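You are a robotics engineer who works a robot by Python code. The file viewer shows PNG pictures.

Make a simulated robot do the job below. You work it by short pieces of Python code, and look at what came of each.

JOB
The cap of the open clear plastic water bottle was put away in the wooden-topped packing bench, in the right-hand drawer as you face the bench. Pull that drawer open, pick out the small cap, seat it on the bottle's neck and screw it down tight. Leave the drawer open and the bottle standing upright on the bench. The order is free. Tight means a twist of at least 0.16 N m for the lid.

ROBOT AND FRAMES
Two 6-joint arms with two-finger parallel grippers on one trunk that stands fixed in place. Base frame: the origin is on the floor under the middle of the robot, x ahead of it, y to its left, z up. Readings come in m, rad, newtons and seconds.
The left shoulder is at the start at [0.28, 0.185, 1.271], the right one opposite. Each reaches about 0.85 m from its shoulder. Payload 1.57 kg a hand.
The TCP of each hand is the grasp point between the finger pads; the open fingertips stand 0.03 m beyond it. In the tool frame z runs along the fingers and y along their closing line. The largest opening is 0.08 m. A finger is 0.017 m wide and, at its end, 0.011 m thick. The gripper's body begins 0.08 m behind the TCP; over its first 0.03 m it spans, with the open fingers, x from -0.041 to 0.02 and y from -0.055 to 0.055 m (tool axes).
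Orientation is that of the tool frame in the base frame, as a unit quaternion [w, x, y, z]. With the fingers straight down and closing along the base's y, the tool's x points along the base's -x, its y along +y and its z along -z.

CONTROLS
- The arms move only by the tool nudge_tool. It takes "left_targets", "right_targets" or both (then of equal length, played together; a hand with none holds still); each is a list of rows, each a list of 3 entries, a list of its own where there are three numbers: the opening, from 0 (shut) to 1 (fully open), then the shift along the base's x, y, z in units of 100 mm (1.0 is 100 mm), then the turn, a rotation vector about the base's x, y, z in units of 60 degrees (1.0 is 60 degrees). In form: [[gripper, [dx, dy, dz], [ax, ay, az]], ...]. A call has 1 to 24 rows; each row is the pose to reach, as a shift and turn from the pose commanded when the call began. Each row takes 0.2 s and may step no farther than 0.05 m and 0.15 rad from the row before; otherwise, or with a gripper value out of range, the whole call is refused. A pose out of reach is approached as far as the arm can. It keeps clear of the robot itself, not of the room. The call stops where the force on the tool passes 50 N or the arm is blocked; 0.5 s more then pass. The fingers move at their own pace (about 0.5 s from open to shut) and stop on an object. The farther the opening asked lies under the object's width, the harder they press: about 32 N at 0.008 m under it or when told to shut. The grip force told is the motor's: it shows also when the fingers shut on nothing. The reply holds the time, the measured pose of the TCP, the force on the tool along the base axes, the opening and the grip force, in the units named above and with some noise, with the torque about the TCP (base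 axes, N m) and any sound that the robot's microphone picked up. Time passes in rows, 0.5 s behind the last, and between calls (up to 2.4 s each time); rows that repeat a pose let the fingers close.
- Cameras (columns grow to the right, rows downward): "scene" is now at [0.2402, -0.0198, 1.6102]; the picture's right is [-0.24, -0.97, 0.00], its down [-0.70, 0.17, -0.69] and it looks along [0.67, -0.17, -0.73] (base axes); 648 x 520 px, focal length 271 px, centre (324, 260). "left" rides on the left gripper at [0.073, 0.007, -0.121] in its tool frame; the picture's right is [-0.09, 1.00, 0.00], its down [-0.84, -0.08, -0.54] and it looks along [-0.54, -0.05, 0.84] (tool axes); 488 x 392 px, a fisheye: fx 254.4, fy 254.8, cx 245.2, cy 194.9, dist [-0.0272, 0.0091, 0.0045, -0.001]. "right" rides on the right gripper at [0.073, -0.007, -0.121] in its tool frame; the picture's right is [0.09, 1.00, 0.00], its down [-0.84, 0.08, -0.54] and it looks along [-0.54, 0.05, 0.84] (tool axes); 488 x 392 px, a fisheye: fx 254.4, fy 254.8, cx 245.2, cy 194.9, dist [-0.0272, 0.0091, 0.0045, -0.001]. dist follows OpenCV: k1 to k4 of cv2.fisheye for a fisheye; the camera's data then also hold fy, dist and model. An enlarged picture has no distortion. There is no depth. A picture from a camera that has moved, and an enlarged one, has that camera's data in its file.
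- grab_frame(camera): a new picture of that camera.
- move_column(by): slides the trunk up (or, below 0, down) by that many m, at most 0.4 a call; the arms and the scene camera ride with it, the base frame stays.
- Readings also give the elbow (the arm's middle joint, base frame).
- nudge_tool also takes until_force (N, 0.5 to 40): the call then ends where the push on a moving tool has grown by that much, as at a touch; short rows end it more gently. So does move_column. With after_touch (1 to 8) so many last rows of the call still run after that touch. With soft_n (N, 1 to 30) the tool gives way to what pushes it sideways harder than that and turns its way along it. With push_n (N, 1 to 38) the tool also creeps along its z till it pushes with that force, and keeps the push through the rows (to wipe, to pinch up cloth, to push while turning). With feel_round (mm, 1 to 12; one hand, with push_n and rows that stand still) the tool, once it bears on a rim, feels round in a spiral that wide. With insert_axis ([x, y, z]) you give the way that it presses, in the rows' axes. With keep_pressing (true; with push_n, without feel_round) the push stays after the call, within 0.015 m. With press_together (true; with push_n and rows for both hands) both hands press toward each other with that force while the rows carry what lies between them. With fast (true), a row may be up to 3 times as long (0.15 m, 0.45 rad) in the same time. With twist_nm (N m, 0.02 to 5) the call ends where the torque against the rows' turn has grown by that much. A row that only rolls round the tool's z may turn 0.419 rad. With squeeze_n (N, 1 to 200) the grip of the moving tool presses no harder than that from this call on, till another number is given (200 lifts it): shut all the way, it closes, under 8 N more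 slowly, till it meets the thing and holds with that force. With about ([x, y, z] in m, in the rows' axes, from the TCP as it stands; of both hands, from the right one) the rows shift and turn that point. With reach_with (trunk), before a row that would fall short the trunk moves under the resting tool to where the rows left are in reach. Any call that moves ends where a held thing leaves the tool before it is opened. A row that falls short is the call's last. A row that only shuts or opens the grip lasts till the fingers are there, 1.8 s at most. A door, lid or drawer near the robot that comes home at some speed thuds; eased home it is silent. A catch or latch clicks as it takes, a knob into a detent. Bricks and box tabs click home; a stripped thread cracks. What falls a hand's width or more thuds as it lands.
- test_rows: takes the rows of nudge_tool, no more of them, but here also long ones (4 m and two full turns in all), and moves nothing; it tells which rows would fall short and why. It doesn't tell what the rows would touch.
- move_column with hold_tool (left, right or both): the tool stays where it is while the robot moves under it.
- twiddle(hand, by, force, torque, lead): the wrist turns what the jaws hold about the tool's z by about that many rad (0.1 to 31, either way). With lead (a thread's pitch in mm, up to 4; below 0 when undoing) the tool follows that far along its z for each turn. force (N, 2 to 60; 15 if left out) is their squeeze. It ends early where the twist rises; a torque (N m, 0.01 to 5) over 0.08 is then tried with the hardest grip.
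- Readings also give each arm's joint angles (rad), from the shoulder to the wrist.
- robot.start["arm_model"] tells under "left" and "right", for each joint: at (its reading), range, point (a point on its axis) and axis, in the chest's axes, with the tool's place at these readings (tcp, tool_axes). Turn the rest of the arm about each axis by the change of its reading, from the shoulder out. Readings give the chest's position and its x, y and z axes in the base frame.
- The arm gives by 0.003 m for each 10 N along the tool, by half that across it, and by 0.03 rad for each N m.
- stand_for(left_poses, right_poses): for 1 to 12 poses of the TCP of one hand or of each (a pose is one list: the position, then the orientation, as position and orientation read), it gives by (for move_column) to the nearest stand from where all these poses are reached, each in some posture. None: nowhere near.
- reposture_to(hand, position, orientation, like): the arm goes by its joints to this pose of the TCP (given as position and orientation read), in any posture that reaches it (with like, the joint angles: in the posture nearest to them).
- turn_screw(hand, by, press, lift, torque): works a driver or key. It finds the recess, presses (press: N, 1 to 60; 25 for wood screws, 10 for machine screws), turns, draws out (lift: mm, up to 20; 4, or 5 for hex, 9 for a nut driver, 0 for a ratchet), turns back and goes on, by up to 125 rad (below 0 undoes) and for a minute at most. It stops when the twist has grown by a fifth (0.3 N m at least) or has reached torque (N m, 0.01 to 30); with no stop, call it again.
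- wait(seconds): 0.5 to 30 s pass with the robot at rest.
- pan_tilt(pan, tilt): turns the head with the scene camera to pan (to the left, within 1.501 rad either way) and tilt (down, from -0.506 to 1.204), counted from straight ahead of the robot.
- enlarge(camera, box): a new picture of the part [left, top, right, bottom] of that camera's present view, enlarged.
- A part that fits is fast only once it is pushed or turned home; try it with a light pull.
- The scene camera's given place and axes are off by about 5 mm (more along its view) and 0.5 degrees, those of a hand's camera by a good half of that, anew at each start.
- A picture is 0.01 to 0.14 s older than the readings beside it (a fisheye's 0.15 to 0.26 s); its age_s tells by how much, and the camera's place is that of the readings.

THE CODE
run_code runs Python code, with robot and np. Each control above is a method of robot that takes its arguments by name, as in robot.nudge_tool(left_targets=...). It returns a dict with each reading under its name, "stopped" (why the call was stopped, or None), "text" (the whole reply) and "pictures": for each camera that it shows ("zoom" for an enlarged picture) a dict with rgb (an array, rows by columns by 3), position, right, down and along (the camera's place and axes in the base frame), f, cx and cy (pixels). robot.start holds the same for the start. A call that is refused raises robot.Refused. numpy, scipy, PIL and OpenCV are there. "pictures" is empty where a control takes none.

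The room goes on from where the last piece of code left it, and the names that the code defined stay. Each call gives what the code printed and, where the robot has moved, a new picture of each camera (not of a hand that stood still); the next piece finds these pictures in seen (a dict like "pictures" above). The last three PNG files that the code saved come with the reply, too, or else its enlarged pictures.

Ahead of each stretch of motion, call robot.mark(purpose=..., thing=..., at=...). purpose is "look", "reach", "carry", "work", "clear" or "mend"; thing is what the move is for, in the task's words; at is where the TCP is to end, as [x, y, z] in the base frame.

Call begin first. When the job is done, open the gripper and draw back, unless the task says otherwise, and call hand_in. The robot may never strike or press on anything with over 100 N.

Request:
begin()

```text
The code runs in /workdir/runs/start0.
clock: 0.0
left_position: [0.5857, 0.1711, 1.2888]
left_orientation: [0.0, 0.0, 1.0, 0.001]
left_force: [-1.2, -0.5, -0.4]
left_moment: [0.01, -0.01, 0.03]
left_finger_gap: 0.0799
left_gripper_force: 0.1
left_joint angles: [-0.045, -0.033, 0.0, 2.026, 0.0, 1.15, 0.045]
left_elbow: [0.305, 0.1841, 1.6043]
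right_position: [0.5556, -0.2512, 1.2835]
right_orientation: [0.0, 0.0, 1.0, 0.0]
right_force: [-0.2, 0.0, 0.4]
right_moment: [-0.01, 0.0, 0.01]
right_finger_gap: 0.0798
right_gripper_force: 0.1
right_joint angles: [0.236, -0.094, 0.0, 2.11, 0.0, 1.127, -0.236]
right_elbow: [0.2813, -0.1847, 1.603]
trunk travel left (down, up): [-0.866, 0.124]
chest position: [0.28, -0.0001, 1.2713]
chest axes: [[1.0, 0.0, -0.0001], [0.0, 1.0, 0.0], [0.0001, 0.0, 1.0]]
head pan, tilt: [-0.243, 0.812]
at 0 s; pictures: scene, right, left
```

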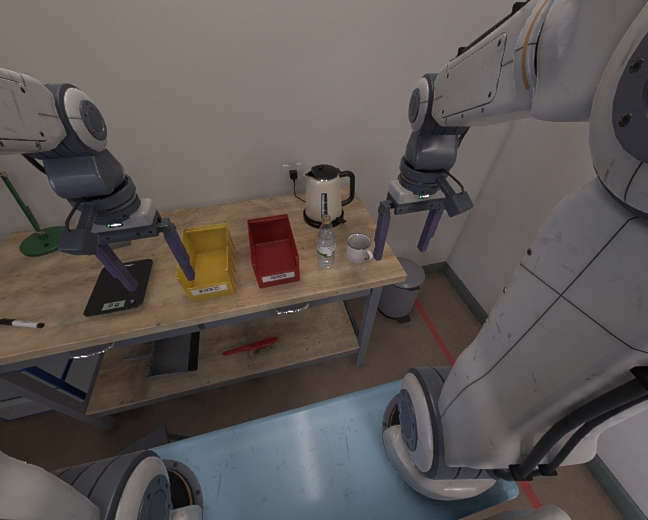

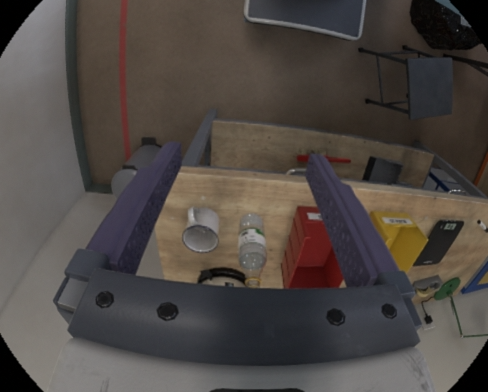

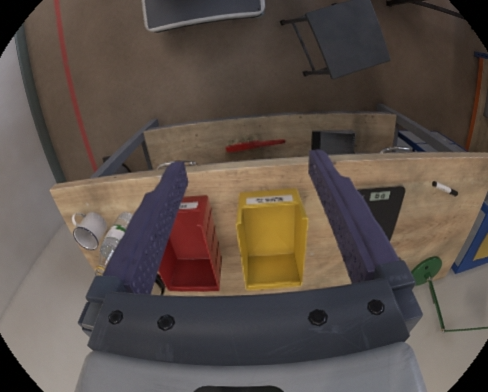

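```python
import json
s=robot.start
for k,v in s.items():
    if k=='pictures':
        for c,p in v.items():
            print(c,{kk:(vv if kk!='rgb' else np.array(vv).shape) for kk,vv in p.items()})
    elif k!='text': print(k,v)
z1=robot.enlarge(camera='scene',box=[230,150,430,340])
z2=robot.enlarge(camera='scene',box=[250,270,350,350])
z3=robot.enlarge(camera='scene',box=[285,195,385,275])
for z in (z1,z2,z3):
    p=z['pictures']['zoom']
    print({kk:(vv if kk!='rgb' else np.array(vv).shape) for kk,vv in p.items()})
```

```text
stopped None
clock 0.0
left_position [0.5857, 0.1711, 1.2888]
left_orientation [0.0, 0.0, 1.0, 0.001]
left_force [-1.2, -0.5, -0.4]
left_moment [0.01, -0.01, 0.03]
left_finger_gap 0.0799
left_gripper_force 0.1
left_joint angles [-0.045, -0.033, 0.0, 2.026, 0.0, 1.15, 0.045]
left_elbow [0.305, 0.1841, 1.6043]
right_position [0.5556, -0.2512, 1.2835]
right_orientation [0.0, 0.0, 1.0, 0.0]
right_force [-0.2, 0.0, 0.4]
right_moment [-0.01, 0.0, 0.01]
right_finger_gap 0.0798
right_gripper_force 0.1
right_joint angles [0.236, -0.094, 0.0, 2.11, 0.0, 1.127, -0.236]
right_elbow [0.2813, -0.1847, 1.603]
trunk travel left (down, up) [-0.866, 0.124]
chest position [0.28, -0.0001, 1.2713]
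chest axes [[1.0, 0.0, -0.0001], [0.0, 1.0, 0.0], [0.0001, 0.0, 1.0]]
head pan, tilt [-0.243, 0.812]
scene {'position': array([ 0.2402, -0.0198,  1.6102]), 'right': array([-0.2401, -0.9707,  0.    ]), 'down': array([-0.7045,  0.1743, -0.688 ]), 'along': array([ 0.6679, -0.1652, -0.7257]), 'f': 270.6, 'cx': 324.0, 'cy': 260.0, 'age_s': 0.029, 'rgb': (520, 648, 3)}
right {'position': array([ 0.4821, -0.2572,  1.4044]), 'right': array([-9.160e-02,  9.958e-01, -9.000e-04]), 'down': array([0.8374, 0.0776, 0.541 ]), 'along': array([ 0.5388,  0.0489, -0.8409]), 'f': 254.4, 'cx': 245.2, 'cy': 194.9, 'fy': 254.8, 'dist': array([-0.0272,  0.0091,  0.0045, -0.001 ]), 'model': 'fisheye', 'age_s': 0.172, 'rgb': (392, 488, 3)}
left {'position': array([0.5115, 0.1795, 1.4099]), 'right': array([ 0.0931,  0.9956, -0.001 ]), 'down': array([ 0.8371, -0.0777,  0.5415]), 'along': array([ 0.5391, -0.0513, -0.8407]), 'f': 254.4, 'cx': 245.2, 'cy': 194.9, 'fy': 254.8, 'dist': array([-0.0272,  0.0091,  0.0045, -0.001 ]), 'model': 'fisheye', 'age_s': 0.177, 'rgb': (392, 488, 3)}
arm_model {'left': {'at': [-0.04625, -0.03316, 0.0, 2.02545, 0.0, 1.1493, 0.04625], 'range': [[-1.95477, 1.95477], [-0.31416, 2.70526], [0.0, 0.0], [0.03491, 2.56563], [-2.86234, 2.86234], [-2.00713, 2.00713], [-3.00197, 3.00197]], 'point': [[-0.0001, 0.185, -0.0999], [-0.0001, 0.185, 0.0001], [-0.0034, 0.1852, 0.0986], [0.0245, 0.1839, 0.3297], [0.124, 0.1793, 0.3239], [0.3046, 0.1709, 0.2429], [0.3046, 0.1709, 0.1729]], 'axis': [[-0.0001, 0.0, 1.0], [0.0462, 0.9989, 0.0], [0.0, 0.0, 0.0], [0.0462, 0.9989, 0.0], [-0.9115, 0.0422, 0.4092], [0.0462, 0.9989, 0.0], [0.0001, 0.0, 1.0]], 'slides': [False, False, False, False, False, False, False], 'tcp': [0.3046, 0.1709, 0.0179], 'tool_axes': [[-1.0, 0.0, 0.0001], [0.0, 1.0, 0.0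], [-0.0001, 0.0, -1.0]]}, 'right': {'at': [0.23527, -0.09477, 0.0, 2.10958, -0.00017, 1.12661, -0.23527], 'range': [[-1.95477, 1.95477], [-0.31416, 2.70526], [0.0, 0.0], [0.03491, 2.56563], [-2.86234, 2.86234], [-2.00713, 2.00713], [-3.00197, 3.00197]], 'point': [[-0.0001, -0.185, -0.0999], [-0.0001, -0.185, 0.0001], [-0.0092, -0.1828, 0.0983], [0.004, -0.186, 0.3306], [0.1007, -0.2092, 0.3226], [0.2747, -0.2509, 0.2375], [0.2748, -0.2509, 0.1675]], 'axis': [[0.0001, 0.0, -1.0], [0.233, 0.9725, 0.0], [0.0, 0.0, 0.0], [0.233, 0.9725, 0.0], [0.8782, -0.2104, -0.4296], [0.233, 0.9725, -0.0001], [0.0001, -0.0001, -1.0]], 'slides': [False, False, False, False, False, False, False], 'tcp': [0.2748, -0.2509, 0.0125], 'tool_axes': [[-1.0, -0.0001, -0.0001], [-0.0001, 1.0, -0.0001], [0.0001, -0.0001, -1.0]]}}
{'position': array([ 0.2402, -0.0198,  1.6102]), 'right': array([-0.2401, -0.9707,  0.    ]), 'down': array([-0.7045,  0.1743, -0.688 ]), 'along': array([ 0.6679, -0.1652, -0.7257]), 'f': 740.7, 'cx': 307.6, 'cy': 301.1, 'age_s': 0.029, 'rgb': (520, 648, 3)}
{'position': array([ 0.2402, -0.0198,  1.6102]), 'right': array([-0.2401, -0.9707,  0.    ]), 'down': array([-0.7045,  0.1743, -0.688 ]), 'along': array([ 0.6679, -0.1652, -0.7257]), 'f': 1753.7, 'cx': 479.5, 'cy': -64.0, 'age_s': 0.029, 'rgb': (520, 648, 3)}
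{'position': array([ 0.2402, -0.0198,  1.6102]), 'right': array([-0.2401, -0.9707,  0.    ]), 'down': array([-0.7045,  0.1743, -0.688 ]), 'along': array([ 0.6679, -0.1652, -0.7257]), 'f': 1753.7, 'cx': 252.7, 'cy': 422.0, 'age_s': 0.029, 'rgb': (520, 648, 3)}
at 0 s; pictures: 002_zoom.png, 003_zoom.png, 004_zoom.png
```

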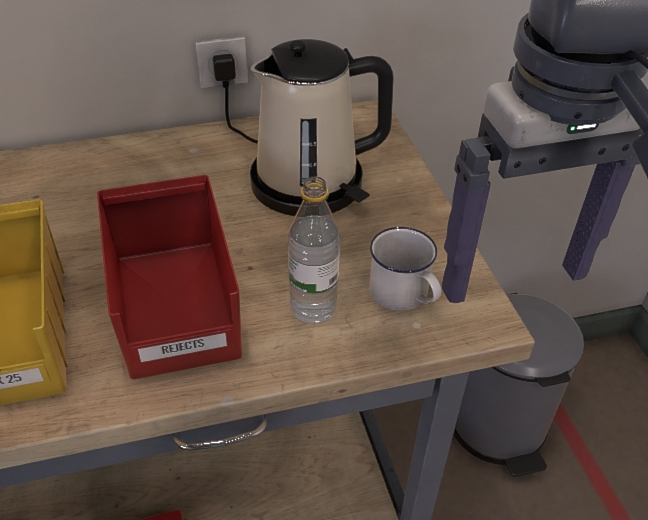

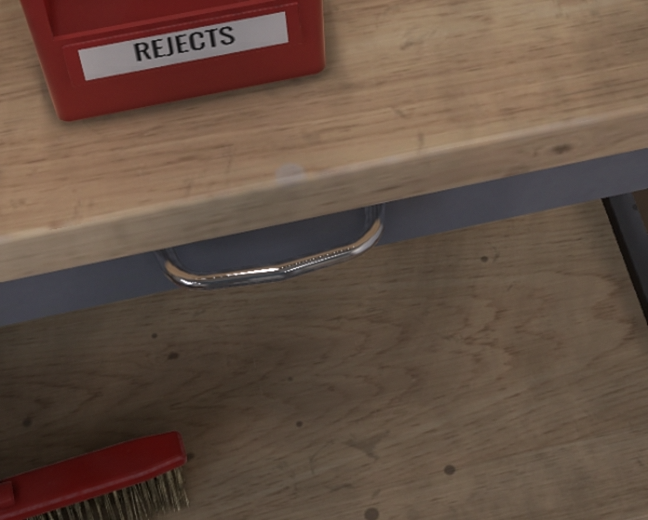

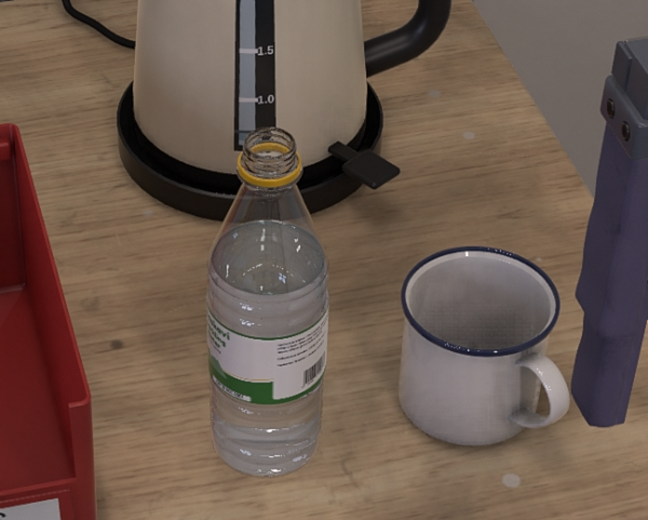

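```python
P={}
P['s1']=z1['pictures']['zoom'];P['s2']=z2['pictures']['zoom'];P['s3']=z3['pictures']['zoom']
def zoom(name,cam,box):
    z=robot.enlarge(camera=cam,box=box); P[name]=z['pictures']['zoom']
    print(name,{kk:(vv if kk!='rgb' else np.array(vv).shape) for kk,vv in P[name].items()})
zoom('r1','right',[200,200,310,300])
zoom('r2','right',[180,105,340,230])
zoom('l1','left',[40,130,220,290])
```

```text
r1 {'position': array([ 0.4821, -0.2572,  1.4044]), 'right': array([-9.160e-02,  9.958e-01, -9.000e-04]), 'down': array([0.8374, 0.0776, 0.541 ]), 'along': array([ 0.5388,  0.0489, -0.8409]), 'f': 1038.2, 'cx': 198.7, 'cy': -0.7, 'age_s': 0.172, 'rgb': (488, 488, 3)}
r2 {'position': array([ 0.4821, -0.2572,  1.4044]), 'right': array([-9.160e-02,  9.958e-01, -9.000e-04]), 'down': array([0.8374, 0.0776, 0.541 ]), 'along': array([ 0.5388,  0.0489, -0.8409]), 'f': 709.7, 'cx': 195.2, 'cy': 330.4, 'age_s': 0.172, 'rgb': (488, 488, 3)}
l1 {'position': array([0.5115, 0.1795, 1.4099]), 'right': array([ 0.0931,  0.9956, -0.001 ]), 'down': array([ 0.8371, -0.0777,  0.5415]), 'along': array([ 0.5391, -0.0513, -0.8407]), 'f': 465.7, 'cx': 534.1, 'cy': 201.3, 'age_s': 0.177, 'rgb': (488, 488, 3)}
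at 0 s; pictures: 005_zoom.png, 006_zoom.png, 007_zoom.png
```

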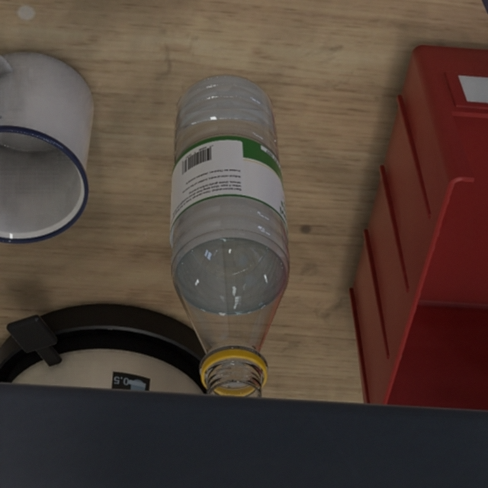

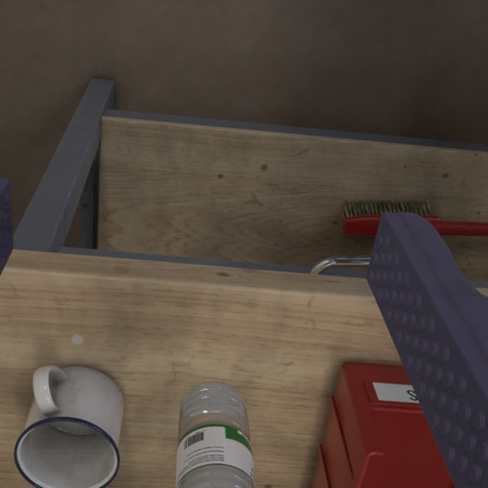

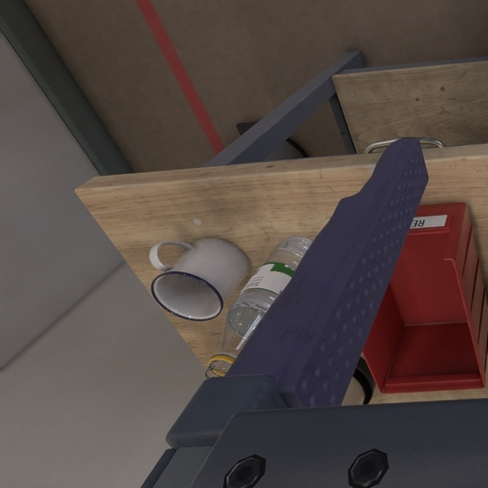

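```python
import cv2
from PIL import Image, ImageDraw
from scipy.spatial.transform import Rotation as Rot
def ray(p,u,v):
    if p.get('model')=='fisheye':
        K=np.array([[p['f'],0,p['cx']],[0,p['fy'],p['cy']],[0,0,1]])
        xy=cv2.fisheye.undistortPoints(np.array([[[u,v]]],float),K,np.array(p['dist']))[0,0]
    else:
        xy=[(u-p['cx'])/p['f'],(v-p['cy'])/p['f']]
    d=np.array(p['along'])+xy[0]*np.array(p['right'])+xy[1]*np.array(p['down'])
    return np.array(p['position']),d/np.linalg.norm(d)
def proj(p,X):
    d=np.array(X)-p['position']
    c=np.array([d@p['right'],d@p['down'],d@p['along']])
    if p.get('model')=='fisheye':
        K=np.array([[p['f'],0,p['cx']],[0,p['fy'],p['cy']],[0,0,1]])
        return cv2.fisheye.projectPoints(c.reshape(1,1,3),np.zeros(3),np.zeros(3),K,np.array(p['dist']))[0][0,0]
    return np.array([p['cx']+p['f']*c[0]/c[2],p['cy']+p['f']*c[1]/c[2]])
def tri(*obs):
    A=np.zeros((3,3));b=np.zeros(3);R=[]
    for p,u,v in obs:
        if isinstance(p,str): p=P[p]
        o,d=ray(p,u,v);M=np.eye(3)-np.outer(d,d);A+=M;b+=M@o;R.append((o,M))
    X=np.linalg.solve(A,b)
    return X.round(4),[round(float(np.linalg.norm(M@(X-o))),4) for o,M in R]
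def onz(p,u,v,z):
    if isinstance(p,str): p=P[p]
    o,d=ray(p,u,v);return (o+d*(z-o[2])/d[2]).round(4)
print('white spot',tri(('s3',512,481),('r1',25,12),('r2',77,339),('l1',197,221)))
print('ring',tri(('s3',269.5,167),('r1',233.5,372),('l1',221,365)))
print('dark spot',tri(('s3',90,343),('r1',305,229)))
print('bench corner',tri(('s1',533,343),('l1',75,190)))
print('red corner',tri(('s2',324,70),('r2',343,363)))
print('handle right bend',tri(('s2',364,246),('r2',325,262),('l1',377,146)))
print('handle left bend',tri(('s2',192,281),('l1',432,140)))
for c in ('scene','left','right'): P[c+'0']=s['pictures'][c]
zoom('l2','left',[150,145,210,185])
zoom('r3','right',[275,155,325,195])
zoom('s4','scene',[0,230,330,440])
```

```text
white spot (array([ 0.8454, -0.3293,  0.868 ]), [0.0087, 0.003, 0.0026, 0.0039])
ring (array([ 0.902 , -0.1977,  1.0772]), [0.0079, 0.0045, 0.0039])
dark spot (array([ 1.0807, -0.1165,  0.8008]), [0.0004, 0.0004])
bench corner (array([ 0.7694, -0.4484,  0.8872]), [0.0037, 0.0037])
red corner (array([ 0.8555, -0.0833,  0.8574]), [0.0006, 0.0006])
handle right bend (array([ 0.8057, -0.0931,  0.7535]), [0.0021, 0.002, 0.0022])
handle left bend (array([0.7859, 0.0054, 0.7896]), [0.0037, 0.0037])
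l2 {'position': array([0.5115, 0.1795, 1.4099]), 'right': array([ 0.0931,  0.9956, -0.001 ]), 'down': array([ 0.8371, -0.0777,  0.5415]), 'along': array([ 0.5391, -0.0513, -0.8407]), 'f': 1820.5, 'cx': 735.1, 'cy': 469.8, 'age_s': 0.177, 'rgb': (488, 488, 3)}
r3 {'position': array([ 0.4821, -0.2572,  1.4044]), 'right': array([-9.160e-02,  9.958e-01, -9.000e-04]), 'down': array([0.8374, 0.0776, 0.541 ]), 'along': array([ 0.5388,  0.0489, -0.8409]), 'f': 1820.5, 'cx': -162.2, 'cy': 392.6, 'age_s': 0.172, 'rgb': (488, 488, 3)}
s4 {'position': array([ 0.2402, -0.0198,  1.6102]), 'right': array([-0.2401, -0.9707,  0.    ]), 'down': array([-0.7045,  0.1743, -0.688 ]), 'along': array([ 0.6679, -0.1652, -0.7257]), 'f': 531.4, 'cx': 636.2, 'cy': 112.7, 'age_s': 0.029, 'rgb': (520, 648, 3)}
at 0 s; pictures: 008_zoom.png, 009_zoom.png, 010_zoom.png
```

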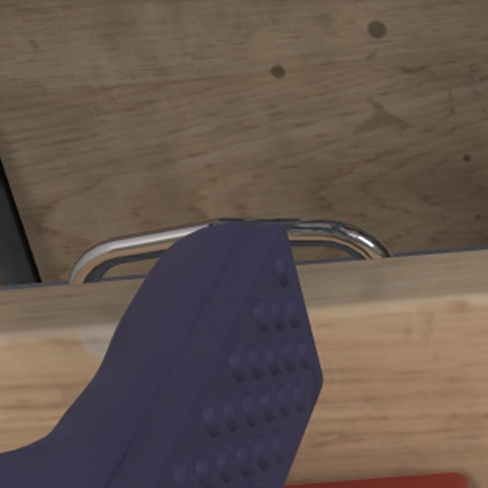

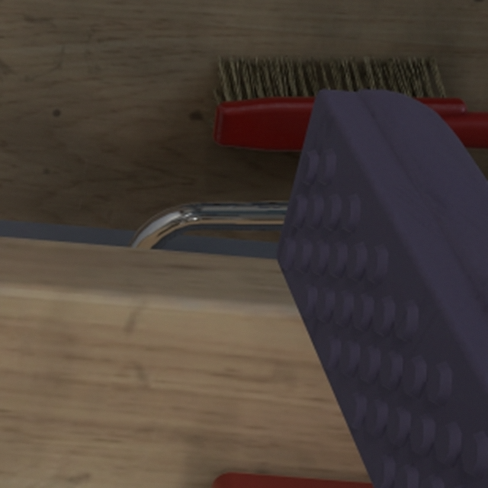

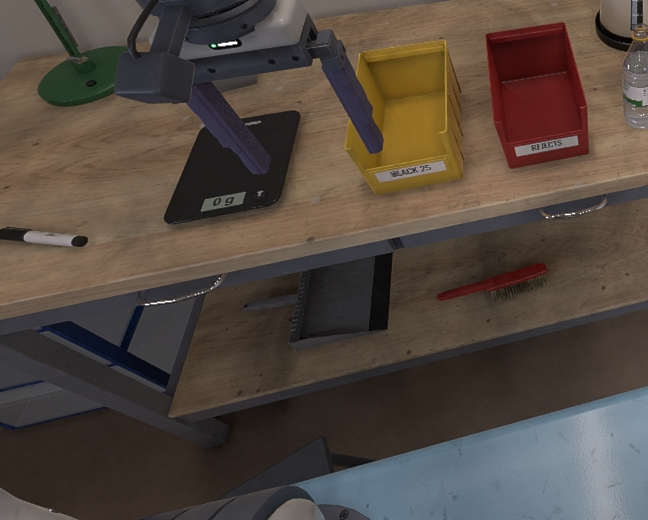

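```python
def projN(p,X):
    d=X-np.array(p['position'])
    c=np.stack([d@p['right'],d@p['down'],d@p['along']],-1)
    if p.get('model')=='fisheye':
        r=np.hypot(c[...,0],c[...,1]);th=np.arctan2(r,c[...,2]);k=p['dist']
        td=th*(1+k[0]*th**2+k[1]*th**4+k[2]*th**6+k[3]*th**8)
        return np.stack([p['cx']+p['f']*td*c[...,0]/np.maximum(r,1e-9),p['cy']+p['fy']*td*c[...,1]/np.maximum(r,1e-9)],-1)
    return np.stack([p['cx']+p['f']*c[...,0]/c[...,2],p['cy']+p['f']*c[...,1]/c[...,2]],-1)
def tiles(cam,x0,y0,x1,y1,w,h):
    out=[]
    for y in np.arange(y0,y1,h*0.9):
        for x in np.arange(x0,x1,w*0.9):
            W,H=(648,520) if cam=='scene' else (488,392)
            xx=min(x,W-w);yy=min(y,H-h)
            out.append(robot.enlarge(camera=cam,box=[int(xx),int(yy),int(xx+w),int(yy+h)])['pictures']['zoom'])
    return out
def ortho(ts,z,xr=(0.72,1.2),yr=(-0.5,0.45),res=0.0007):
    xs=np.arange(xr[1],xr[0],-res);ys=np.arange(yr[1],yr[0],-res)
    Y,X=np.meshgrid(ys,xs);G=np.stack([X,Y,np.full_like(X,z)],-1)
    img=np.zeros(X.shape+(3,),np.uint8);best=np.zeros(X.shape)
    for p in ts:
        uv=projN(p,G).astype(np.float32);rgb=np.array(p['rgb'],np.uint8);H,W=rgb.shape[:2]
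        w=np.minimum(np.minimum(uv[...,0],W-1-uv[...,0]),np.minimum(uv[...,1],H-1-uv[...,1]))
        im=cv2.remap(rgb,uv[...,0]-0.5,uv[...,1]-0.5,cv2.INTER_LINEAR);m=w>best
        img[m]=im[m];best[m]=w[m]
    return img,G
TS=tiles('scene',100,200,400,320,130,104)
TR=tiles('right',150,160,430,290,110,110)
TL=tiles('left',45,150,380,290,110,110)
print(len(TS),len(TR),len(TL))
O={}
for n,t in (('s',TS),('r',TR),('l',TL)):
    O[n],G=ortho(t,0.87);Image.fromarray(O[n]).save(f'o_{n}.png')
```

```text
6 6 8
at 0 s; pictures: o_s.png, o_r.png, o_l.png
```

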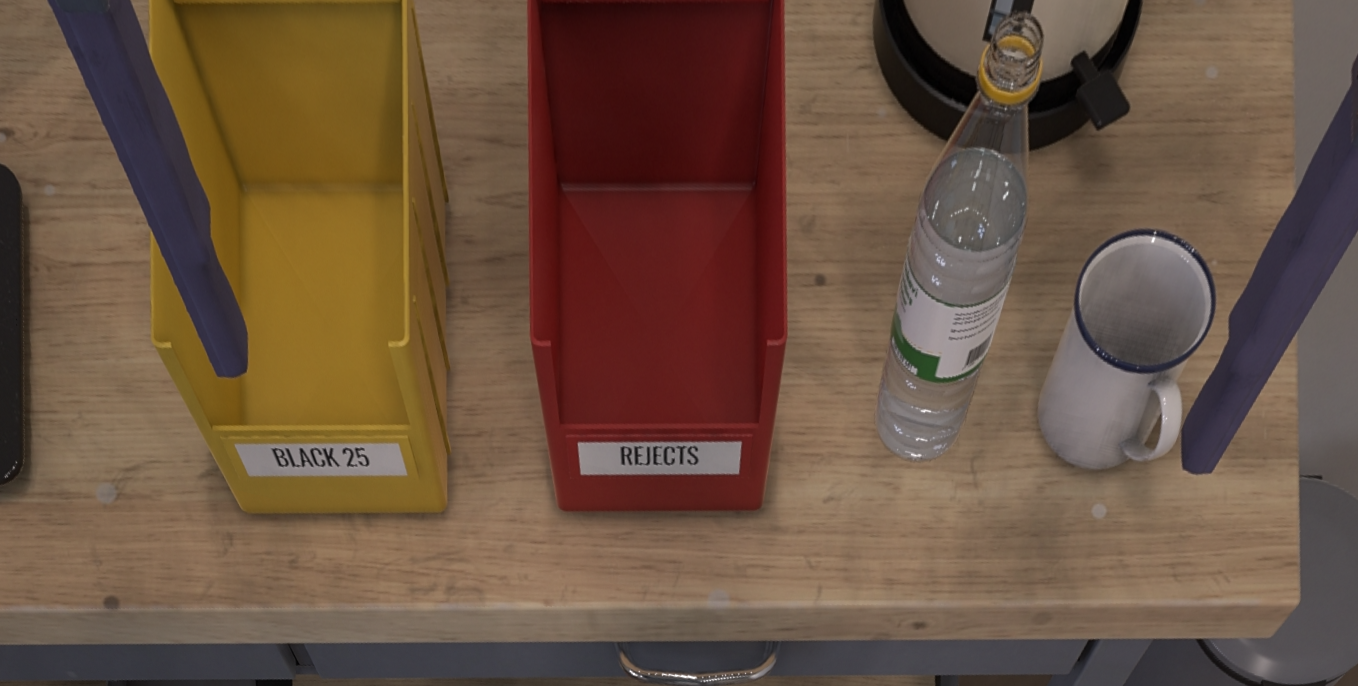

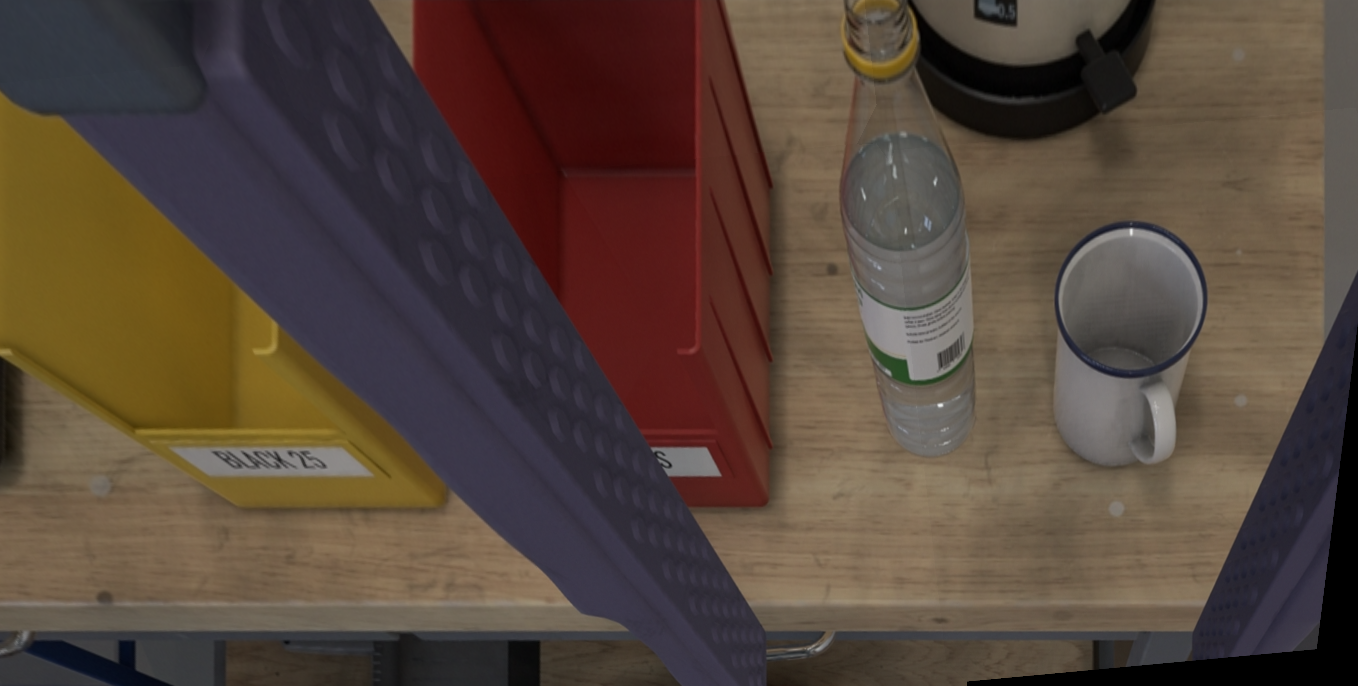

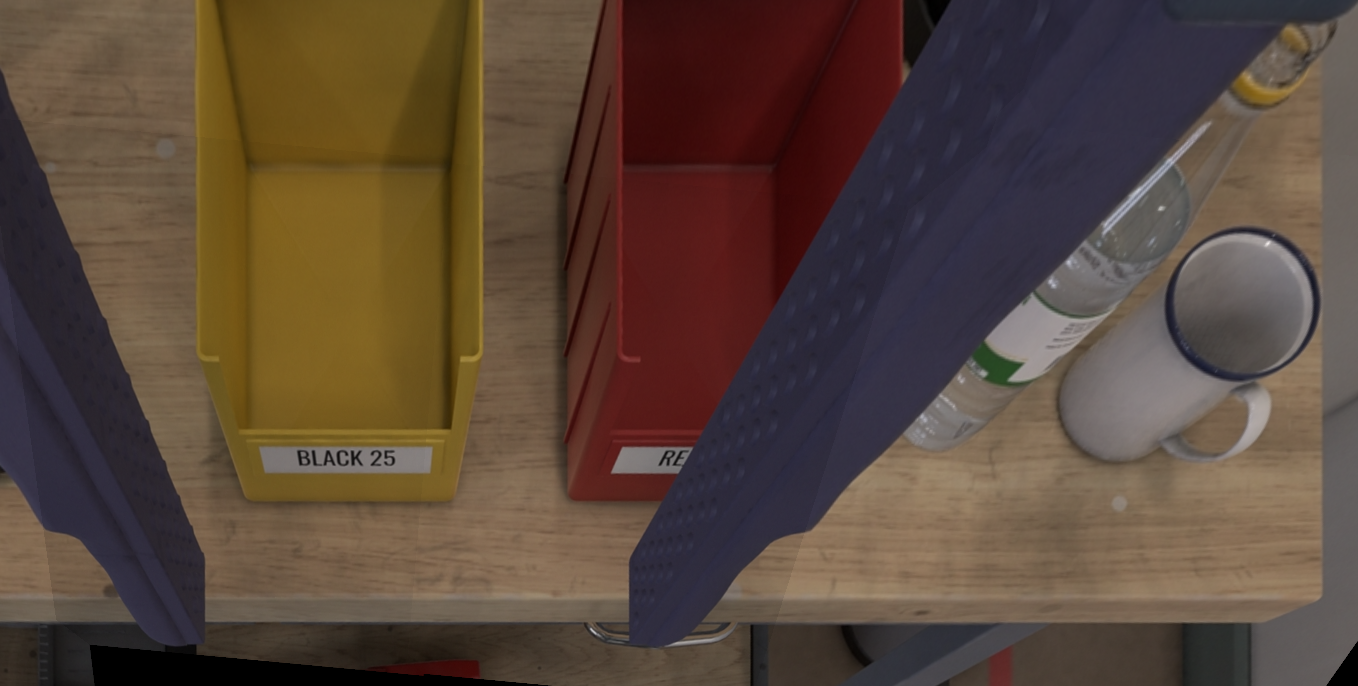

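```python
from scipy.optimize import least_squares
def Rc(p):
    R=np.stack([p['right'],p['down'],p['along']],1);U,_,Vt=np.linalg.svd(R);return U@Vt
OBS=[] # (point name, cam, R, pos, dir in cam, sigma rad)
def add(name,cam,p,u,v,sig=None):
    if isinstance(p,str): p=P[p]
    o,d=ray(p,u,v);R=Rc(p);OBS.append((name,cam,R,o,R.T@d,sig or 0.0015))
def addo(name,c,col,row,sig=0.0015):
    cam={'s':'scene','r':'right','l':'left'}[c];p=P[cam+'0']
    X=np.array([1.2-row*0.0007,0.45-col*0.0007,0.87]);d=X-p['position'];d/=np.linalg.norm(d);R=Rc(p)
    OBS.append((name,cam,R,np.array(p['position']),R.T@d,sig))
C={'T_w1':dict(s=(1099,511),r=(1117,509),l=(1119,503.5)),'T_w2':dict(s=(107,493),r=(100,486)),'T_d1':dict(s=(820,280),r=(831,269.5)),
'T_w3':dict(s=(1212,73),r=(1238,55)),'T_d2':dict(s=(111,602),r=(104,597),l=(110,591)),
'knot':dict(s=(920,625),r=(931,622),l=(935,613)),'mug':dict(s=(1145,301),r=(1131,299.5),l=(1243,304)),
'yTL':dict(s=(235,443),r=(166,447),l=(259,447)),'yTR':dict(s=(401,443),r=(340,447),l=(432,446)),'yBR':dict(s=(407,475),r=(375,477),l=(430,472)),'yBL':dict(s=(249,475),r=(209,476),l=(264,473)),
'rTL':dict(s=(577,442),l=(621,447)),'rBL':dict(s=(581,474),l=(611,473)),'rTR':dict(s=(742,441),r=(714,447)),'rBR':dict(s=(738,473),r=(722,476)),
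'redtopR':dict(s=(785,343),r=(697,351)),'redtopL':dict(s=(534,343),l=(622,359)),'yeltopR':dict(s=(407,344),r=(274,350),l=(480,357)),'yeltopL':dict(s=(155,345),l=(201,358)),
'switch':dict(s=(1128,109),r=(1135,93)),'corner':dict(s=(1299,602),l=(1322,597)),'cornerlow':dict(s=(1274,637),l=(1268,622))}
for n,d in C.items():
    for c,(a,b) in d.items(): addo(n,c,a,b)
add('ring','scene','s3',269.5,167);add('ring','right','r1',233.5,372);add('ring','left','l1',221,365,0.004)
add('hR','scene','s2',362,247,0.003);add('hR','right','r3',185,213,0.003);add('hR','left','l2',112,248,0.004)
add('hL','scene','s2',194,282,0.003);add('hL','left','l2',335,230,0.003)
CAMS=['scene','right','left'];CAL={c:np.zeros(6) for c in CAMS};PT={}
def ba(verbose=True):
    global CAL,PT,HT
    names=sorted({o[0] for o in OBS if sum(q[0]==o[0] for q in OBS)>1});ob=[o for o in OBS if o[0] in names]
    x0=[]
    for n in names:
        A=np.zeros((3,3));b=np.zeros(3)
        for o in ob:
            if o[0]==n:
                d=o[2]@o[4];M=np.eye(3)-np.outer(d,d);A+=M;b+=M@o[3]
        x0+=list(np.linalg.solve(A,b))
    x0=np.r_[np.zeros(18),0.87,x0]
    ci=np.array([CAMS.index(o[1]) for o in ob]);pi=np.array([names.index(o[0]) for o in ob])
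    Rs=np.array([o[2] for o in ob]);os_=np.array([o[3] for o in ob]);ds=np.array([o[4] for o in ob]);sg=np.array([o[5] for o in ob])
    pr=np.r_[[.004,.004,.007],[.007]*3,[.002,.002,.004],[.004]*3,[.002,.002,.004],[.004]*3]
    ti=[i for i,n in enumerate(names) if n.startswith('T_')]
    def f(x):
        cal=x[:18].reshape(3,6);X=x[19:].reshape(-1,3)
        c=np.einsum('nji,nj->ni',Rs,X[pi]-os_)-cal[ci,:3]
        c=Rot.from_rotvec(cal[ci,3:]).inv().apply(c);c/=np.linalg.norm(c,axis=1)[:,None]
        return np.r_[((c-ds)/sg[:,None]).ravel(),x[:18]/pr,(X[ti,2]-x[18])/0.0005]
    r=least_squares(f,x0,loss='soft_l1',f_scale=2.0)
    cov=np.linalg.inv(r.jac.T@r.jac);sd=np.sqrt(np.diag(cov))
    CAL={c:r.x[6*i:6*i+6] for i,c in enumerate(CAMS)};HT=r.x[18];PT={n:r.x[19+3*i:22+3*i] for i,n in enumerate(names)}
    e=np.linalg.norm(r.fun[:3*len(ob)].reshape(-1,3),axis=1)
    print('HT',HT.round(4),sd[18].round(4),'rms',np.sqrt((e**2).mean()).round(2),'n',len(ob))
    for i,c in enumerate(CAMS): print(c,CAL[c].round(4),sd[6*i:6*i+6].round(4))
    for i,n in enumerate(names):
        if verbose is True or (verbose and any(n.startswith(v) for v in verbose)): print(n,PT[n].round(4),sd[19+3*i:22+3*i].round(4),e[pi==i].round(1))
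ba()
def cor(p,cam):
    if isinstance(p,str): p=P[p]
    q=dict(p);R=Rc(p);q['position']=np.array(p['position'])+R@CAL[cam][:3];R2=R@Rot.from_rotvec(CAL[cam][3:]).as_matrix()
    q['right'],q['down'],q['along']=R2.T;return q
```

```text
HT 0.8769 0.0069 rms 0.4 n 61
scene [ 0.002  -0.0019 -0.012   0.0046  0.0055  0.004 ] [0.0032 0.0031 0.0043 0.0037 0.0037 0.0028]
right [ 0.0006  0.0009  0.0047 -0.0015  0.0017  0.0005] [0.002  0.0018 0.0034 0.0033 0.0034 0.0026]
left [-0.0004 -0.0011 -0.0004  0.0019 -0.0021 -0.0004] [0.002  0.0018 0.0031 0.0034 0.0037 0.0028]
T_d1 [ 1.0059 -0.1319  0.877 ] [0.0068 0.0027 0.007 ] [0.1 0.1]
T_d2 [0.7803 0.3687 0.8769] [0.0045 0.0051 0.007 ] [0.2 0.3 0.3]
T_w1 [ 0.8409 -0.3283  0.8769] [0.005  0.0038 0.0069] [0.3 0.2 0.3]
T_w2 [0.8573 0.3716 0.877 ] [0.0055 0.0053 0.007 ] [0.1 0.1]
T_w3 [ 1.1527 -0.4112  0.8769] [0.0088 0.0052 0.007 ] [0.4 0.2]
corner [ 0.7759 -0.4686  0.8771] [0.0054 0.0064 0.0083] [0. 0.]
cornerlow [ 0.7746 -0.4701  0.8433] [0.0055 0.0066 0.0088] [0.2 0.1]
hL [7.875e-01 6.000e-04 7.872e-01] [0.0069 0.0034 0.0124] [0. 0.]
hR [ 0.7948 -0.0928  0.7727] [0.0053 0.0028 0.0091] [0.9 0.2 0.6]
knot [ 0.7639 -0.2009  0.8761] [0.004  0.0026 0.0064] [1.3 0.4 1.2]
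mug [ 0.9089 -0.3255  0.9565] [0.0057 0.0037 0.0062] [0.2 0.3 0.4]
rBL [0.8356 0.0345 0.9161] [0.0053 0.0025 0.0071] [0. 0.]
rBR [ 0.8377 -0.0707  0.9134] [0.0051 0.0024 0.0068] [0.3 0.2]
rTL [0.8362 0.0352 0.9395] [0.0052 0.0024 0.0068] [0.2 0.1]
rTR [ 0.8433 -0.0723  0.9307] [0.0052 0.0024 0.0066] [0.6 0.4]
redtopL [0.8372 0.0546 1.0044] [0.0051 0.0024 0.0059] [0. 0.]
redtopR [ 0.8372 -0.0922  1.004 ] [0.0049 0.0023 0.0057] [0.2 0.1]
ring [ 0.902  -0.2005  1.0796] [0.0053 0.0025 0.0048] [0.7 0.3 0.6]
switch [ 1.0834 -0.3349  0.9126] [0.0127 0.0047 0.0107] [0. 0.]
yBL [0.8366 0.2565 0.9149] [0.0049 0.0038 0.0065] [0.3 0.1 0.2]
yBR [0.8364 0.1504 0.9152] [0.0046 0.0028 0.0061] [0.4 0.5 0.4]
yTL [0.8355 0.2555 0.9405] [0.0049 0.0037 0.0062] [0.3 0.2 0.3]
yTR [0.836  0.1501 0.9401] [0.0045 0.0028 0.0058] [1.  0.3 0.4]
yeltopL [0.8365 0.2753 1.0055] [0.0078 0.0043 0.0092] [0.4 0.2]
yeltopR [0.8386 0.1291 1.0035] [0.0043 0.0025 0.0051] [0.4 0.1 0.3]
at 0 s; pictures: none, as the robot has not moved
```

```python
from scipy.spatial.transform import Slerp
def q2R(q): return Rot.from_quat([q[1],q[2],q[3],q[0]])
def R2q(R): q=R.as_quat();return [float(q[3]),float(q[0]),float(q[1]),float(q[2])]
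def Rax(ax,deg): return Rot.from_euler(ax,deg,degrees=True)
LAST=dict(s)
CMD={h:[np.array(s[h+'_position'],float),q2R(s[h+'_orientation']),1.0] for h in ('left','right')}
DOWN=q2R([0,0,1,0])
def Rhandle(tilt,yaw,side=-1):
    R0=Rot.from_matrix(np.array([[0,side,0],[0,0,side],[1,0,0]],float).T)
    return Rax('y',tilt)*Rax('z',yaw)*R0
def Rside(tilt,yaw):
    R0=Rot.from_matrix(np.array([[0,0,1],[0,-1,0],[1,0,0]],float).T)
    return Rax('z',yaw)*Rax('y',tilt)*R0
def row(h,p,R,g):
    p0,R0,_=CMD[h]
    return [float(g),[float(a) for a in (np.array(p)-p0)*10],[float(a) for a in (R*R0.inv()).as_rotvec()/(np.pi/3)]]
print(DOWN.as_matrix().round(2)); print((Rax('y',-90)*DOWN).as_matrix().round(2)); print(Rside(0,0).as_matrix().round(2))
for h,yaws in (('left',(0,-25,-35)),('right',(0,20))):
  for yaw in yaws:
    for tilt in (20,32):
      for side in (-1,1):
        R=Rhandle(tilt,yaw,side);H=np.array([0.79,-0.046,0.78])-R.apply([0,0,0.015])
        rows=[row(h,H-R.apply([0,0,0.08]),R,.5),row(h,H,R,.5)]+[row(h,H-[d,0,0],R,.5) for d in np.arange(0.1,0.35,0.03)]
        r=robot.test_rows(**{h+'_targets':rows})
        print(h,yaw,tilt,side,r['text'][:420])
```

```text
[[-1.  0.  0.]
 [ 0.  1.  0.]
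 [ 0.  0. -1.]]
[[-0.  0.  1.]
 [ 0.  1.  0.]
 [-1.  0. -0.]]
[[ 0.  0.  1.]
 [ 0. -1.  0.]
 [ 1.  0.  0.]]
left 0 20 -1 left hand would fall short: row 1, 2, 3, 4, 5, 6, 7, 8, 9, 10, 11 (row 1: joint 3, 4 at its end (1 is at the shoulder); short by 0.289 m and 1.03 rad; the last pose is in reach with the trunk moved by -0.6 m; with reach_with the robot looks for a place from which the rows are in reach)
left 0 20 1 left hand would fall short: row 5, 6, 7, 8, 9, 10, 11 (row 5: the arm would meet the robot's body; short by 0.017 m and 0.0 rad; the last pose is in reach with the trunk moved by -0.5 m; with reach_with the robot looks for a place from which the rows are in reach)
left 0 32 -1 left hand would fall short: row 1, 2, 3, 4, 5, 6, 7, 8, 9, 10, 11 (row 1: joint 4 at its end (1 is at the shoulder); short by 0.271 m and 0.942 rad; the last pose is in reach with the trunk moved by -0.5 m; with reach_with the robot looks for a place from which the rows are in reach)
left 0 32 1 left hand would fall short: row 6, 7, 8, 9, 10, 11 (row 6: the arm would meet the robot's body; short by 0.004 m and 0.0 rad; the last pose is in reach with the trunk moved by -0.45 m; with reach_with the robot looks for a place from which the rows are in reach)
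left -25 20 -1 left hand would fall short: row 1, 2, 3, 4, 5, 6, 7, 8, 9, 10, 11 (row 1: joint 4 at its end (1 is at the shoulder); short by 0.062 m and 0.192 rad; no clear posture reaches the last pose from here; with reach_with the robot looks for a place from which the rows are in reach)
left -25 20 1 left hand would fall short: row 1, 2, 3, 4, 6, 7, 8, 9, 10, 11 (row 1: joint 4 at its end (1 is at the shoulder); short by 0.127 m and 0.524 rad; no clear posture reaches the last pose from here; with reach_with the robot looks for a place from which the rows are in reach)
left -25 32 -1 left hand would fall short: row 1, 2, 3, 4, 5, 6, 7, 8, 9, 10, 11 (row 1: joint 4 at its end (1 is at the shoulder); short by 0.043 m and 0.14 rad; the last pose is in reach with the trunk moved by 0.1 m; with reach_with the robot looks for a place from which the rows are in reach)
left -25 32 1 left hand would fall short: row 1, 2, 3, 4, 5, 6, 8, 9, 10, 11 (row 1: joint 4 at its end (1 is at the shoulder); short by 0.196 m and 0.768 rad; the last pose is in reach with the trunk moved by 0.1 m; with reach_with the robot looks for a place from which the rows are in reach)
left -35 20 -1 left hand would fall short: row 3, 4, 5, 6, 7, 8, 9, 10, 11 (row 3: joint 4 at its end (1 is at the shoulder); short by 0.011 m and 0.017 rad; the last pose is in reach with the trunk moved by 0.05 m; with reach_with the robot looks for a place from which the rows are in reach)
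left -35 20 1 left hand would fall short: row 1, 2, 3, 4, 5, 6, 7, 8, 9, 10, 11 (row 1: joint 3 at its end (1 is at the shoulder); short by 0.322 m and 1.379 rad; the last pose is in reach with the trunk moved by 0.05 m; with reach_with the robot looks for a place from which the rows are in reach)
left -35 32 -1 left hand would fall short: row 5, 6, 7, 8, 9, 10, 11 (row 5: joint 4 at its end (1 is at the shoulder); short by 0.03 m and 0.017 rad; no clear posture reaches the last pose from here; it does with the tool turned by [-0.192, -0.157, -0.105] rad about the base axes; with reach_with the robot looks for a place from which the rows are in reach)
left -35 32 1 left hand would fall short: row 1, 2, 3, 4, 5, 6, 7, 8, 9, 10, 11 (row 1: the arm can't take that pose from this posture; short by 0.34 m and 1.396 rad; no clear posture reaches the last pose from here; it does with the tool turned by [-0.192, -0.157, -0.105] rad about the base axes; with reach_with the robot looks for a place from which the rows are in reach)
right 0 20 -1 right hand would fall short: row 1, 6, 7, 8, 9, 10, 11 (row 1: joint 3 at its end (1 is at the shoulder); short by 0.339 m and 1.204 rad; no clear posture reaches the last pose from here; with reach_with the robot looks for a place from which the rows are in reach)
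right 0 20 1 right hand would fall short: row 1, 2, 3, 4, 5, 6, 7, 8, 9, 10, 11 (row 1: joint 3 at its end (1 is at the shoulder); short by 0.347 m and 1.239 rad; no clear posture reaches the last pose from here; with reach_with the robot looks for a place from which the rows are in reach)
right 0 32 -1 right hand would fall short: row 8, 9, 10, 11 (row 8: the arm would meet the robot's body; short by 0.025 m and 0.0 rad; no clear posture reaches the last pose from here; with reach_with the robot looks for a place from which the rows are in reach)
right 0 32 1 right hand would fall short: row 1, 2, 3, 4, 5, 6, 7, 8, 9, 10, 11 (row 1: joint 3 at its end (1 is at the shoulder); short by 0.281 m and 0.977 rad; no clear posture reaches the last pose from here; with reach_with the robot looks for a place from which the rows are in reach)
right 20 20 -1 right hand would fall short: row 1, 2, 3, 4, 5, 6, 7, 8, 9, 10, 11 (row 1: joint 3 at its end (1 is at the shoulder); short by 0.371 m and 1.484 rad; no clear posture reaches the last pose from here; it does with the tool turned by [0.0, 0.349, 0.384] rad about the base axes; with reach_with the robot looks for a place from which the rows are in reach)
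right 20 20 1 right hand would fall short: row 1, 2, 3, 4, 5, 6, 7, 8, 9, 10, 11 (row 1: joint 4 at its end (1 is at the shoulder); short by 0.01 m and 0.035 rad; no clear posture reaches the last pose from here; it does with the tool turned by [0.0, 0.349, 0.384] rad about the base axes; with reach_with the robot looks for a place from which the rows are in reach)
right 20 32 -1 right hand would fall short: row 1, 2, 3, 4, 5, 6, 7, 8, 9, 10, 11 (row 1: joint 3 at its end (1 is at the shoulder); short by 0.339 m and 1.309 rad; no clear posture reaches the last pose from here; it does with the tool turned by [0.14, 0.0, 0.227] rad about the base axes; with reach_with the robot looks for a place from which the rows are in reach)
right 20 32 1 right hand would fall short: row 2, 3, 4, 5, 6, 7, 8, 9, 10, 11 (row 2: joint 4 at its end (1 is at the shoulder); short by 0.079 m and 0.017 rad; no clear posture reaches the last pose from here; it does with the tool turned by [0.14, 0.0, 0.227] rad about the base axes; with reach_with the robot looks for a place from which the rows are in reach)
at 0 s; pictures: scene
```

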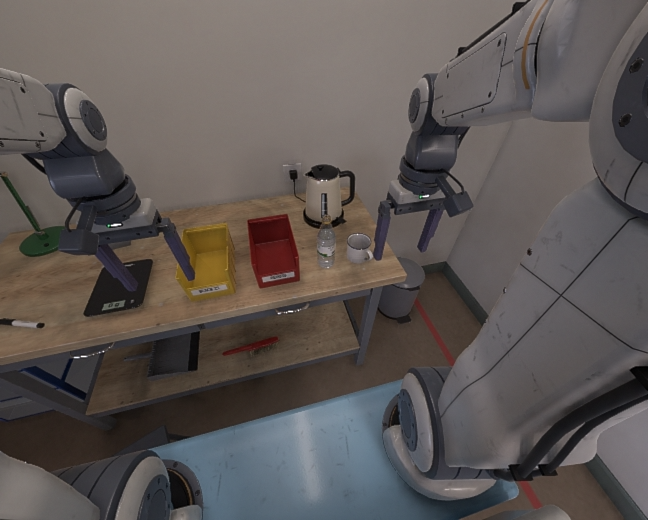

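```python
AM=s['arm_model']
def fk(h,q,cz=None,full=False):
    m=AM[h];cz=LAST['chest position'][2] if cz is None else cz
    R=np.eye(3);t=np.zeros(3);pts=[]
    for i in range(7):
        a=np.array(m['axis'][i]);p=np.array(m['point'][i]);pts.append(R@p+t)
        if np.linalg.norm(a)<.5: continue
        Ri=Rot.from_rotvec(a/np.linalg.norm(a)*(q[i]-m['at'][i])).as_matrix()
        t=R@(p-Ri@p)+t;R=R@Ri
    c=np.array([0.281,0,cz]);P_=R@np.array(m['tcp'])+t+c;Rt=Rot.from_matrix(R@np.array(m['tool_axes']).T)
    return (P_,Rt,np.array(pts)+c) if full else (P_,Rt)
IDX=[0,1,3,4,5,6]
def ik(h,p,R,q0,cz=None,bound=False):
    q0=np.array(q0,float)
    def f(x):
        q=np.zeros(7);q[IDX]=x;a,b=fk(h,q,cz);return np.r_[a-p,0.2*(b*R.inv()).as_rotvec()]
    r=least_squares(f,q0[IDX],method='lm');q=np.zeros(7);q[IDX]=r.x
    return q,np.linalg.norm(r.fun)
def ika(h,p,R,cz=None):
    cz=LAST['chest position'][2] if cz is None else cz
    sg=1 if h=='left' else -1
    w=np.array(p)-R.apply([0,0,0.225])-[0.281,0.185*sg,cz]
    az=np.arctan2(w[1],w[0]);r=np.hypot(w[0],w[1]);d=np.hypot(r,w[2]);a,b=0.3305,0.2935
    if d>a+b: return []
    el=np.arccos((d*d-a*a-b*b)/(2*a*b));q4=el+0.229
    q2=np.arctan2(r,w[2])-np.arctan2(b*np.sin(el),a+b*np.cos(el))-0.1077
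    Rw=((Rot.from_euler('z',az)*Rot.from_euler('y',q2+q4)).inv()*R)
    e=Rw.as_euler('ZYZ');out=[]
    wrap=lambda x:(x+np.pi)%(2*np.pi)-np.pi
    for (e0,e1,e2) in (e,(e[0]+np.pi,-e[1],e[2]+np.pi)):
        q,err=ik(h,p,R,[az*sg,q2,0,q4,wrap(-e0*sg),e1,wrap(-e2)],cz)
        if err<1e-4: q[[4,6]]=wrap(q[[4,6]]);out.append(q)
    return out
def inlim(h,q,m=0.0):
    r=np.array(AM[h]['range']);return bool(np.all((q[IDX]>=r[IDX,0]+m)&(q[IDX]<=r[IDX,1]-m)))
np.set_printoptions(precision=4,suppress=True,linewidth=200)
for h in ('left','right'):
    print(fk(h,s[h+'_joint angles'],full=True)[2]); print(ika(h,CMD[h][0],CMD[h][1]))
for h,yaws in (('left',(0,-15,-25,-35)),('right',(0,20))):
  for yaw in yaws:
    for tilt in (30,):
        R=Rhandle(tilt,yaw,1);H=np.array([0.79,-0.046,0.78])-R.apply([0,0,0.015])
        for d in (0,0.15,0.25):
            print(h,yaw,tilt,d,[(q[IDX].round(2),inlim(h,q)) for q in ika(h,H-[d,0,0],R)])
for yaw in (-10,-25):
  for tilt in (0,15,30):
    R=Rside(tilt,yaw);print('bottle',yaw,tilt,[(q[IDX].round(2),inlim('left',q)) for q in ika('left',np.array([0.9,-0.2,1.0]),R)])
```

```text
[[0.2809 0.185  1.1714]
 [0.2809 0.185  1.2714]
 [0.2776 0.1852 1.3699]
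 [0.3056 0.1839 1.601 ]
 [0.4051 0.1795 1.5951]
 [0.5856 0.1713 1.514 ]
 [0.5855 0.1713 1.444 ]]
[array([-0.0471, -0.0325,  0.    ,  2.0262, -0.0022,  1.1479,  0.048 ]), array([-0.0473, -0.0324,  0.    ,  2.0256,  3.1394, -1.1485, -3.0933])]
[[ 0.2809 -0.185   1.1714]
 [ 0.2809 -0.185   1.2714]
 [ 0.2719 -0.1828  1.3696]
 [ 0.2852 -0.1861  1.6019]
 [ 0.3819 -0.2093  1.5938]
 [ 0.5558 -0.2511  1.5085]
 [ 0.5558 -0.2511  1.4385]]
[array([ 0.2365, -0.0948,  0.    ,  2.1106, -0.0001,  1.1257, -0.2365]), array([ 0.2364, -0.0942,  0.    ,  2.11  ,  3.1415, -1.1258,  2.9053])]
left 0 30 0 [(array([-0.65,  1.72,  1.34, -2.45,  0.98,  1.51]), True), (array([-0.65,  1.72,  1.34,  0.69, -0.98, -1.63]), True)]
left 0 30 0.15 [(array([-0.99,  1.71,  1.7 , -2.26,  1.21,  1.81]), True), (array([-0.99,  1.71,  1.7 ,  0.89, -1.21, -1.33]), True)]
left 0 30 0.25 [(array([-1.35,  1.74,  1.81, -1.98,  1.17,  2.  ]), True), (array([-1.35,  1.74,  1.81,  1.16, -1.17, -1.14]), True)]
left -15 30 0 [(array([-0.5 ,  1.72,  1.43, -2.94,  1.08,  1.72]), False), (array([-0.5 ,  1.72,  1.44,  0.2 , -1.08, -1.42]), True)]
left -15 30 0.15 [(array([-0.82,  1.75,  1.8 , -2.69,  1.44,  1.92]), True), (array([-0.82,  1.75,  1.8 ,  0.45, -1.44, -1.22]), True)]
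left -15 30 0.25 [(array([-1.24,  1.81,  1.92, -2.35,  1.45,  2.19]), True), (array([-1.24,  1.81,  1.92,  0.79, -1.46, -0.96]), True)]
left -25 30 0 [(array([-0.38,  1.74,  1.43,  3.03,  1.13,  1.81]), False), (array([-0.38,  1.74,  1.43, -0.11, -1.13, -1.33]), True)]
left -25 30 0.15 [(array([-0.65,  1.79,  1.82, -3.  ,  1.56,  1.88]), False), (array([-0.65,  1.79,  1.82,  0.14, -1.56, -1.26]), True)]
left -25 30 0.25 [(array([-1.07,  1.88,  1.94, -2.63,  1.69,  2.16]), True), (array([-1.07,  1.88,  1.94,  0.51, -1.69, -0.98]), True)]
left -35 30 0 [(array([-0.27,  1.78,  1.36,  2.73,  1.14,  1.89]), True), (array([-0.27,  1.78,  1.36, -0.41, -1.14, -1.25]), True)]
left -35 30 0.15 [(array([-0.46,  1.82,  1.78,  2.94,  1.6 ,  1.79]), False), (array([-0.46,  1.82,  1.78, -0.2 , -1.6 , -1.35]), True)]
left -35 30 0.25 [(array([-0.81,  1.94,  1.92, -3.02,  1.86,  1.98]), False), (array([-0.81,  1.94,  1.93,  0.12, -1.86, -1.16]), True)]
right 0 30 0 [(array([-0.43,  1.7 ,  1.53, -2.73,  1.12, -1.53]), True), (array([-0.43,  1.7 ,  1.52,  0.41, -1.12,  1.61]), True)]
right 0 30 0.15 [(array([-0.74,  1.77,  1.88, -2.51,  1.44, -1.23]), True), (array([-0.74,  1.77,  1.88,  0.63, -1.44,  1.91]), True)]
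right 0 30 0.25 [(array([-1.22,  1.85,  1.98, -2.17,  1.37, -0.92]), True), (array([-1.22,  1.85,  1.98,  0.98, -1.37,  2.23]), True)]
right 20 30 0 [(array([-0.18,  1.72,  1.54,  2.94,  1.2 , -1.4 ]), False), (array([-0.18,  1.72,  1.54, -0.21, -1.2 ,  1.74]), True)]
right 20 30 0.15 [(array([-0.33,  1.83,  1.91,  3.09,  1.68, -1.41]), False), (array([-0.33,  1.83,  1.91, -0.06, -1.68,  1.73]), True)]
right 20 30 0.25 [(array([-0.73,  1.98,  2.03, -2.83,  1.92, -1.11]), True), (array([-0.73,  1.99,  2.03,  0.31, -1.92,  2.03]), True)]
bottle -10 0 [(array([-0.72,  1.64,  0.87, -2.5 ,  1.04, -0.36]), True), (array([-0.72,  1.64,  0.87,  0.64, -1.04,  2.78]), True)]
bottle -10 15 [(array([-0.71,  1.47,  1.03, -2.37,  0.79, -0.45]), True), (array([-0.71,  1.47,  1.03,  0.77, -0.79,  2.7 ]), True)]
bottle -10 30 [(array([-0.69,  1.37,  1.02, -2.04,  0.5 , -0.78]), True), (array([-0.69,  1.37,  1.03,  1.1 , -0.5 ,  2.37]), True)]
bottle -25 0 [(array([-0.61,  1.58,  1.03, -2.94,  1.05, -0.1 ]), False), (array([-0.61,  1.58,  1.03,  0.2 , -1.05,  3.04]), False)]
bottle -25 15 [(array([-0.61,  1.42,  1.17, -2.9 ,  0.76, -0.13]), False), (array([-0.61,  1.42,  1.17,  0.24, -0.76,  3.01]), False)]
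bottle -25 30 [(array([-0.6 ,  1.32,  1.15, -2.77,  0.39, -0.27]), True), (array([-0.6 ,  1.32,  1.15,  0.37, -0.4 ,  2.88]), True)]
at 0 s; pictures: none, as the robot has not moved
```

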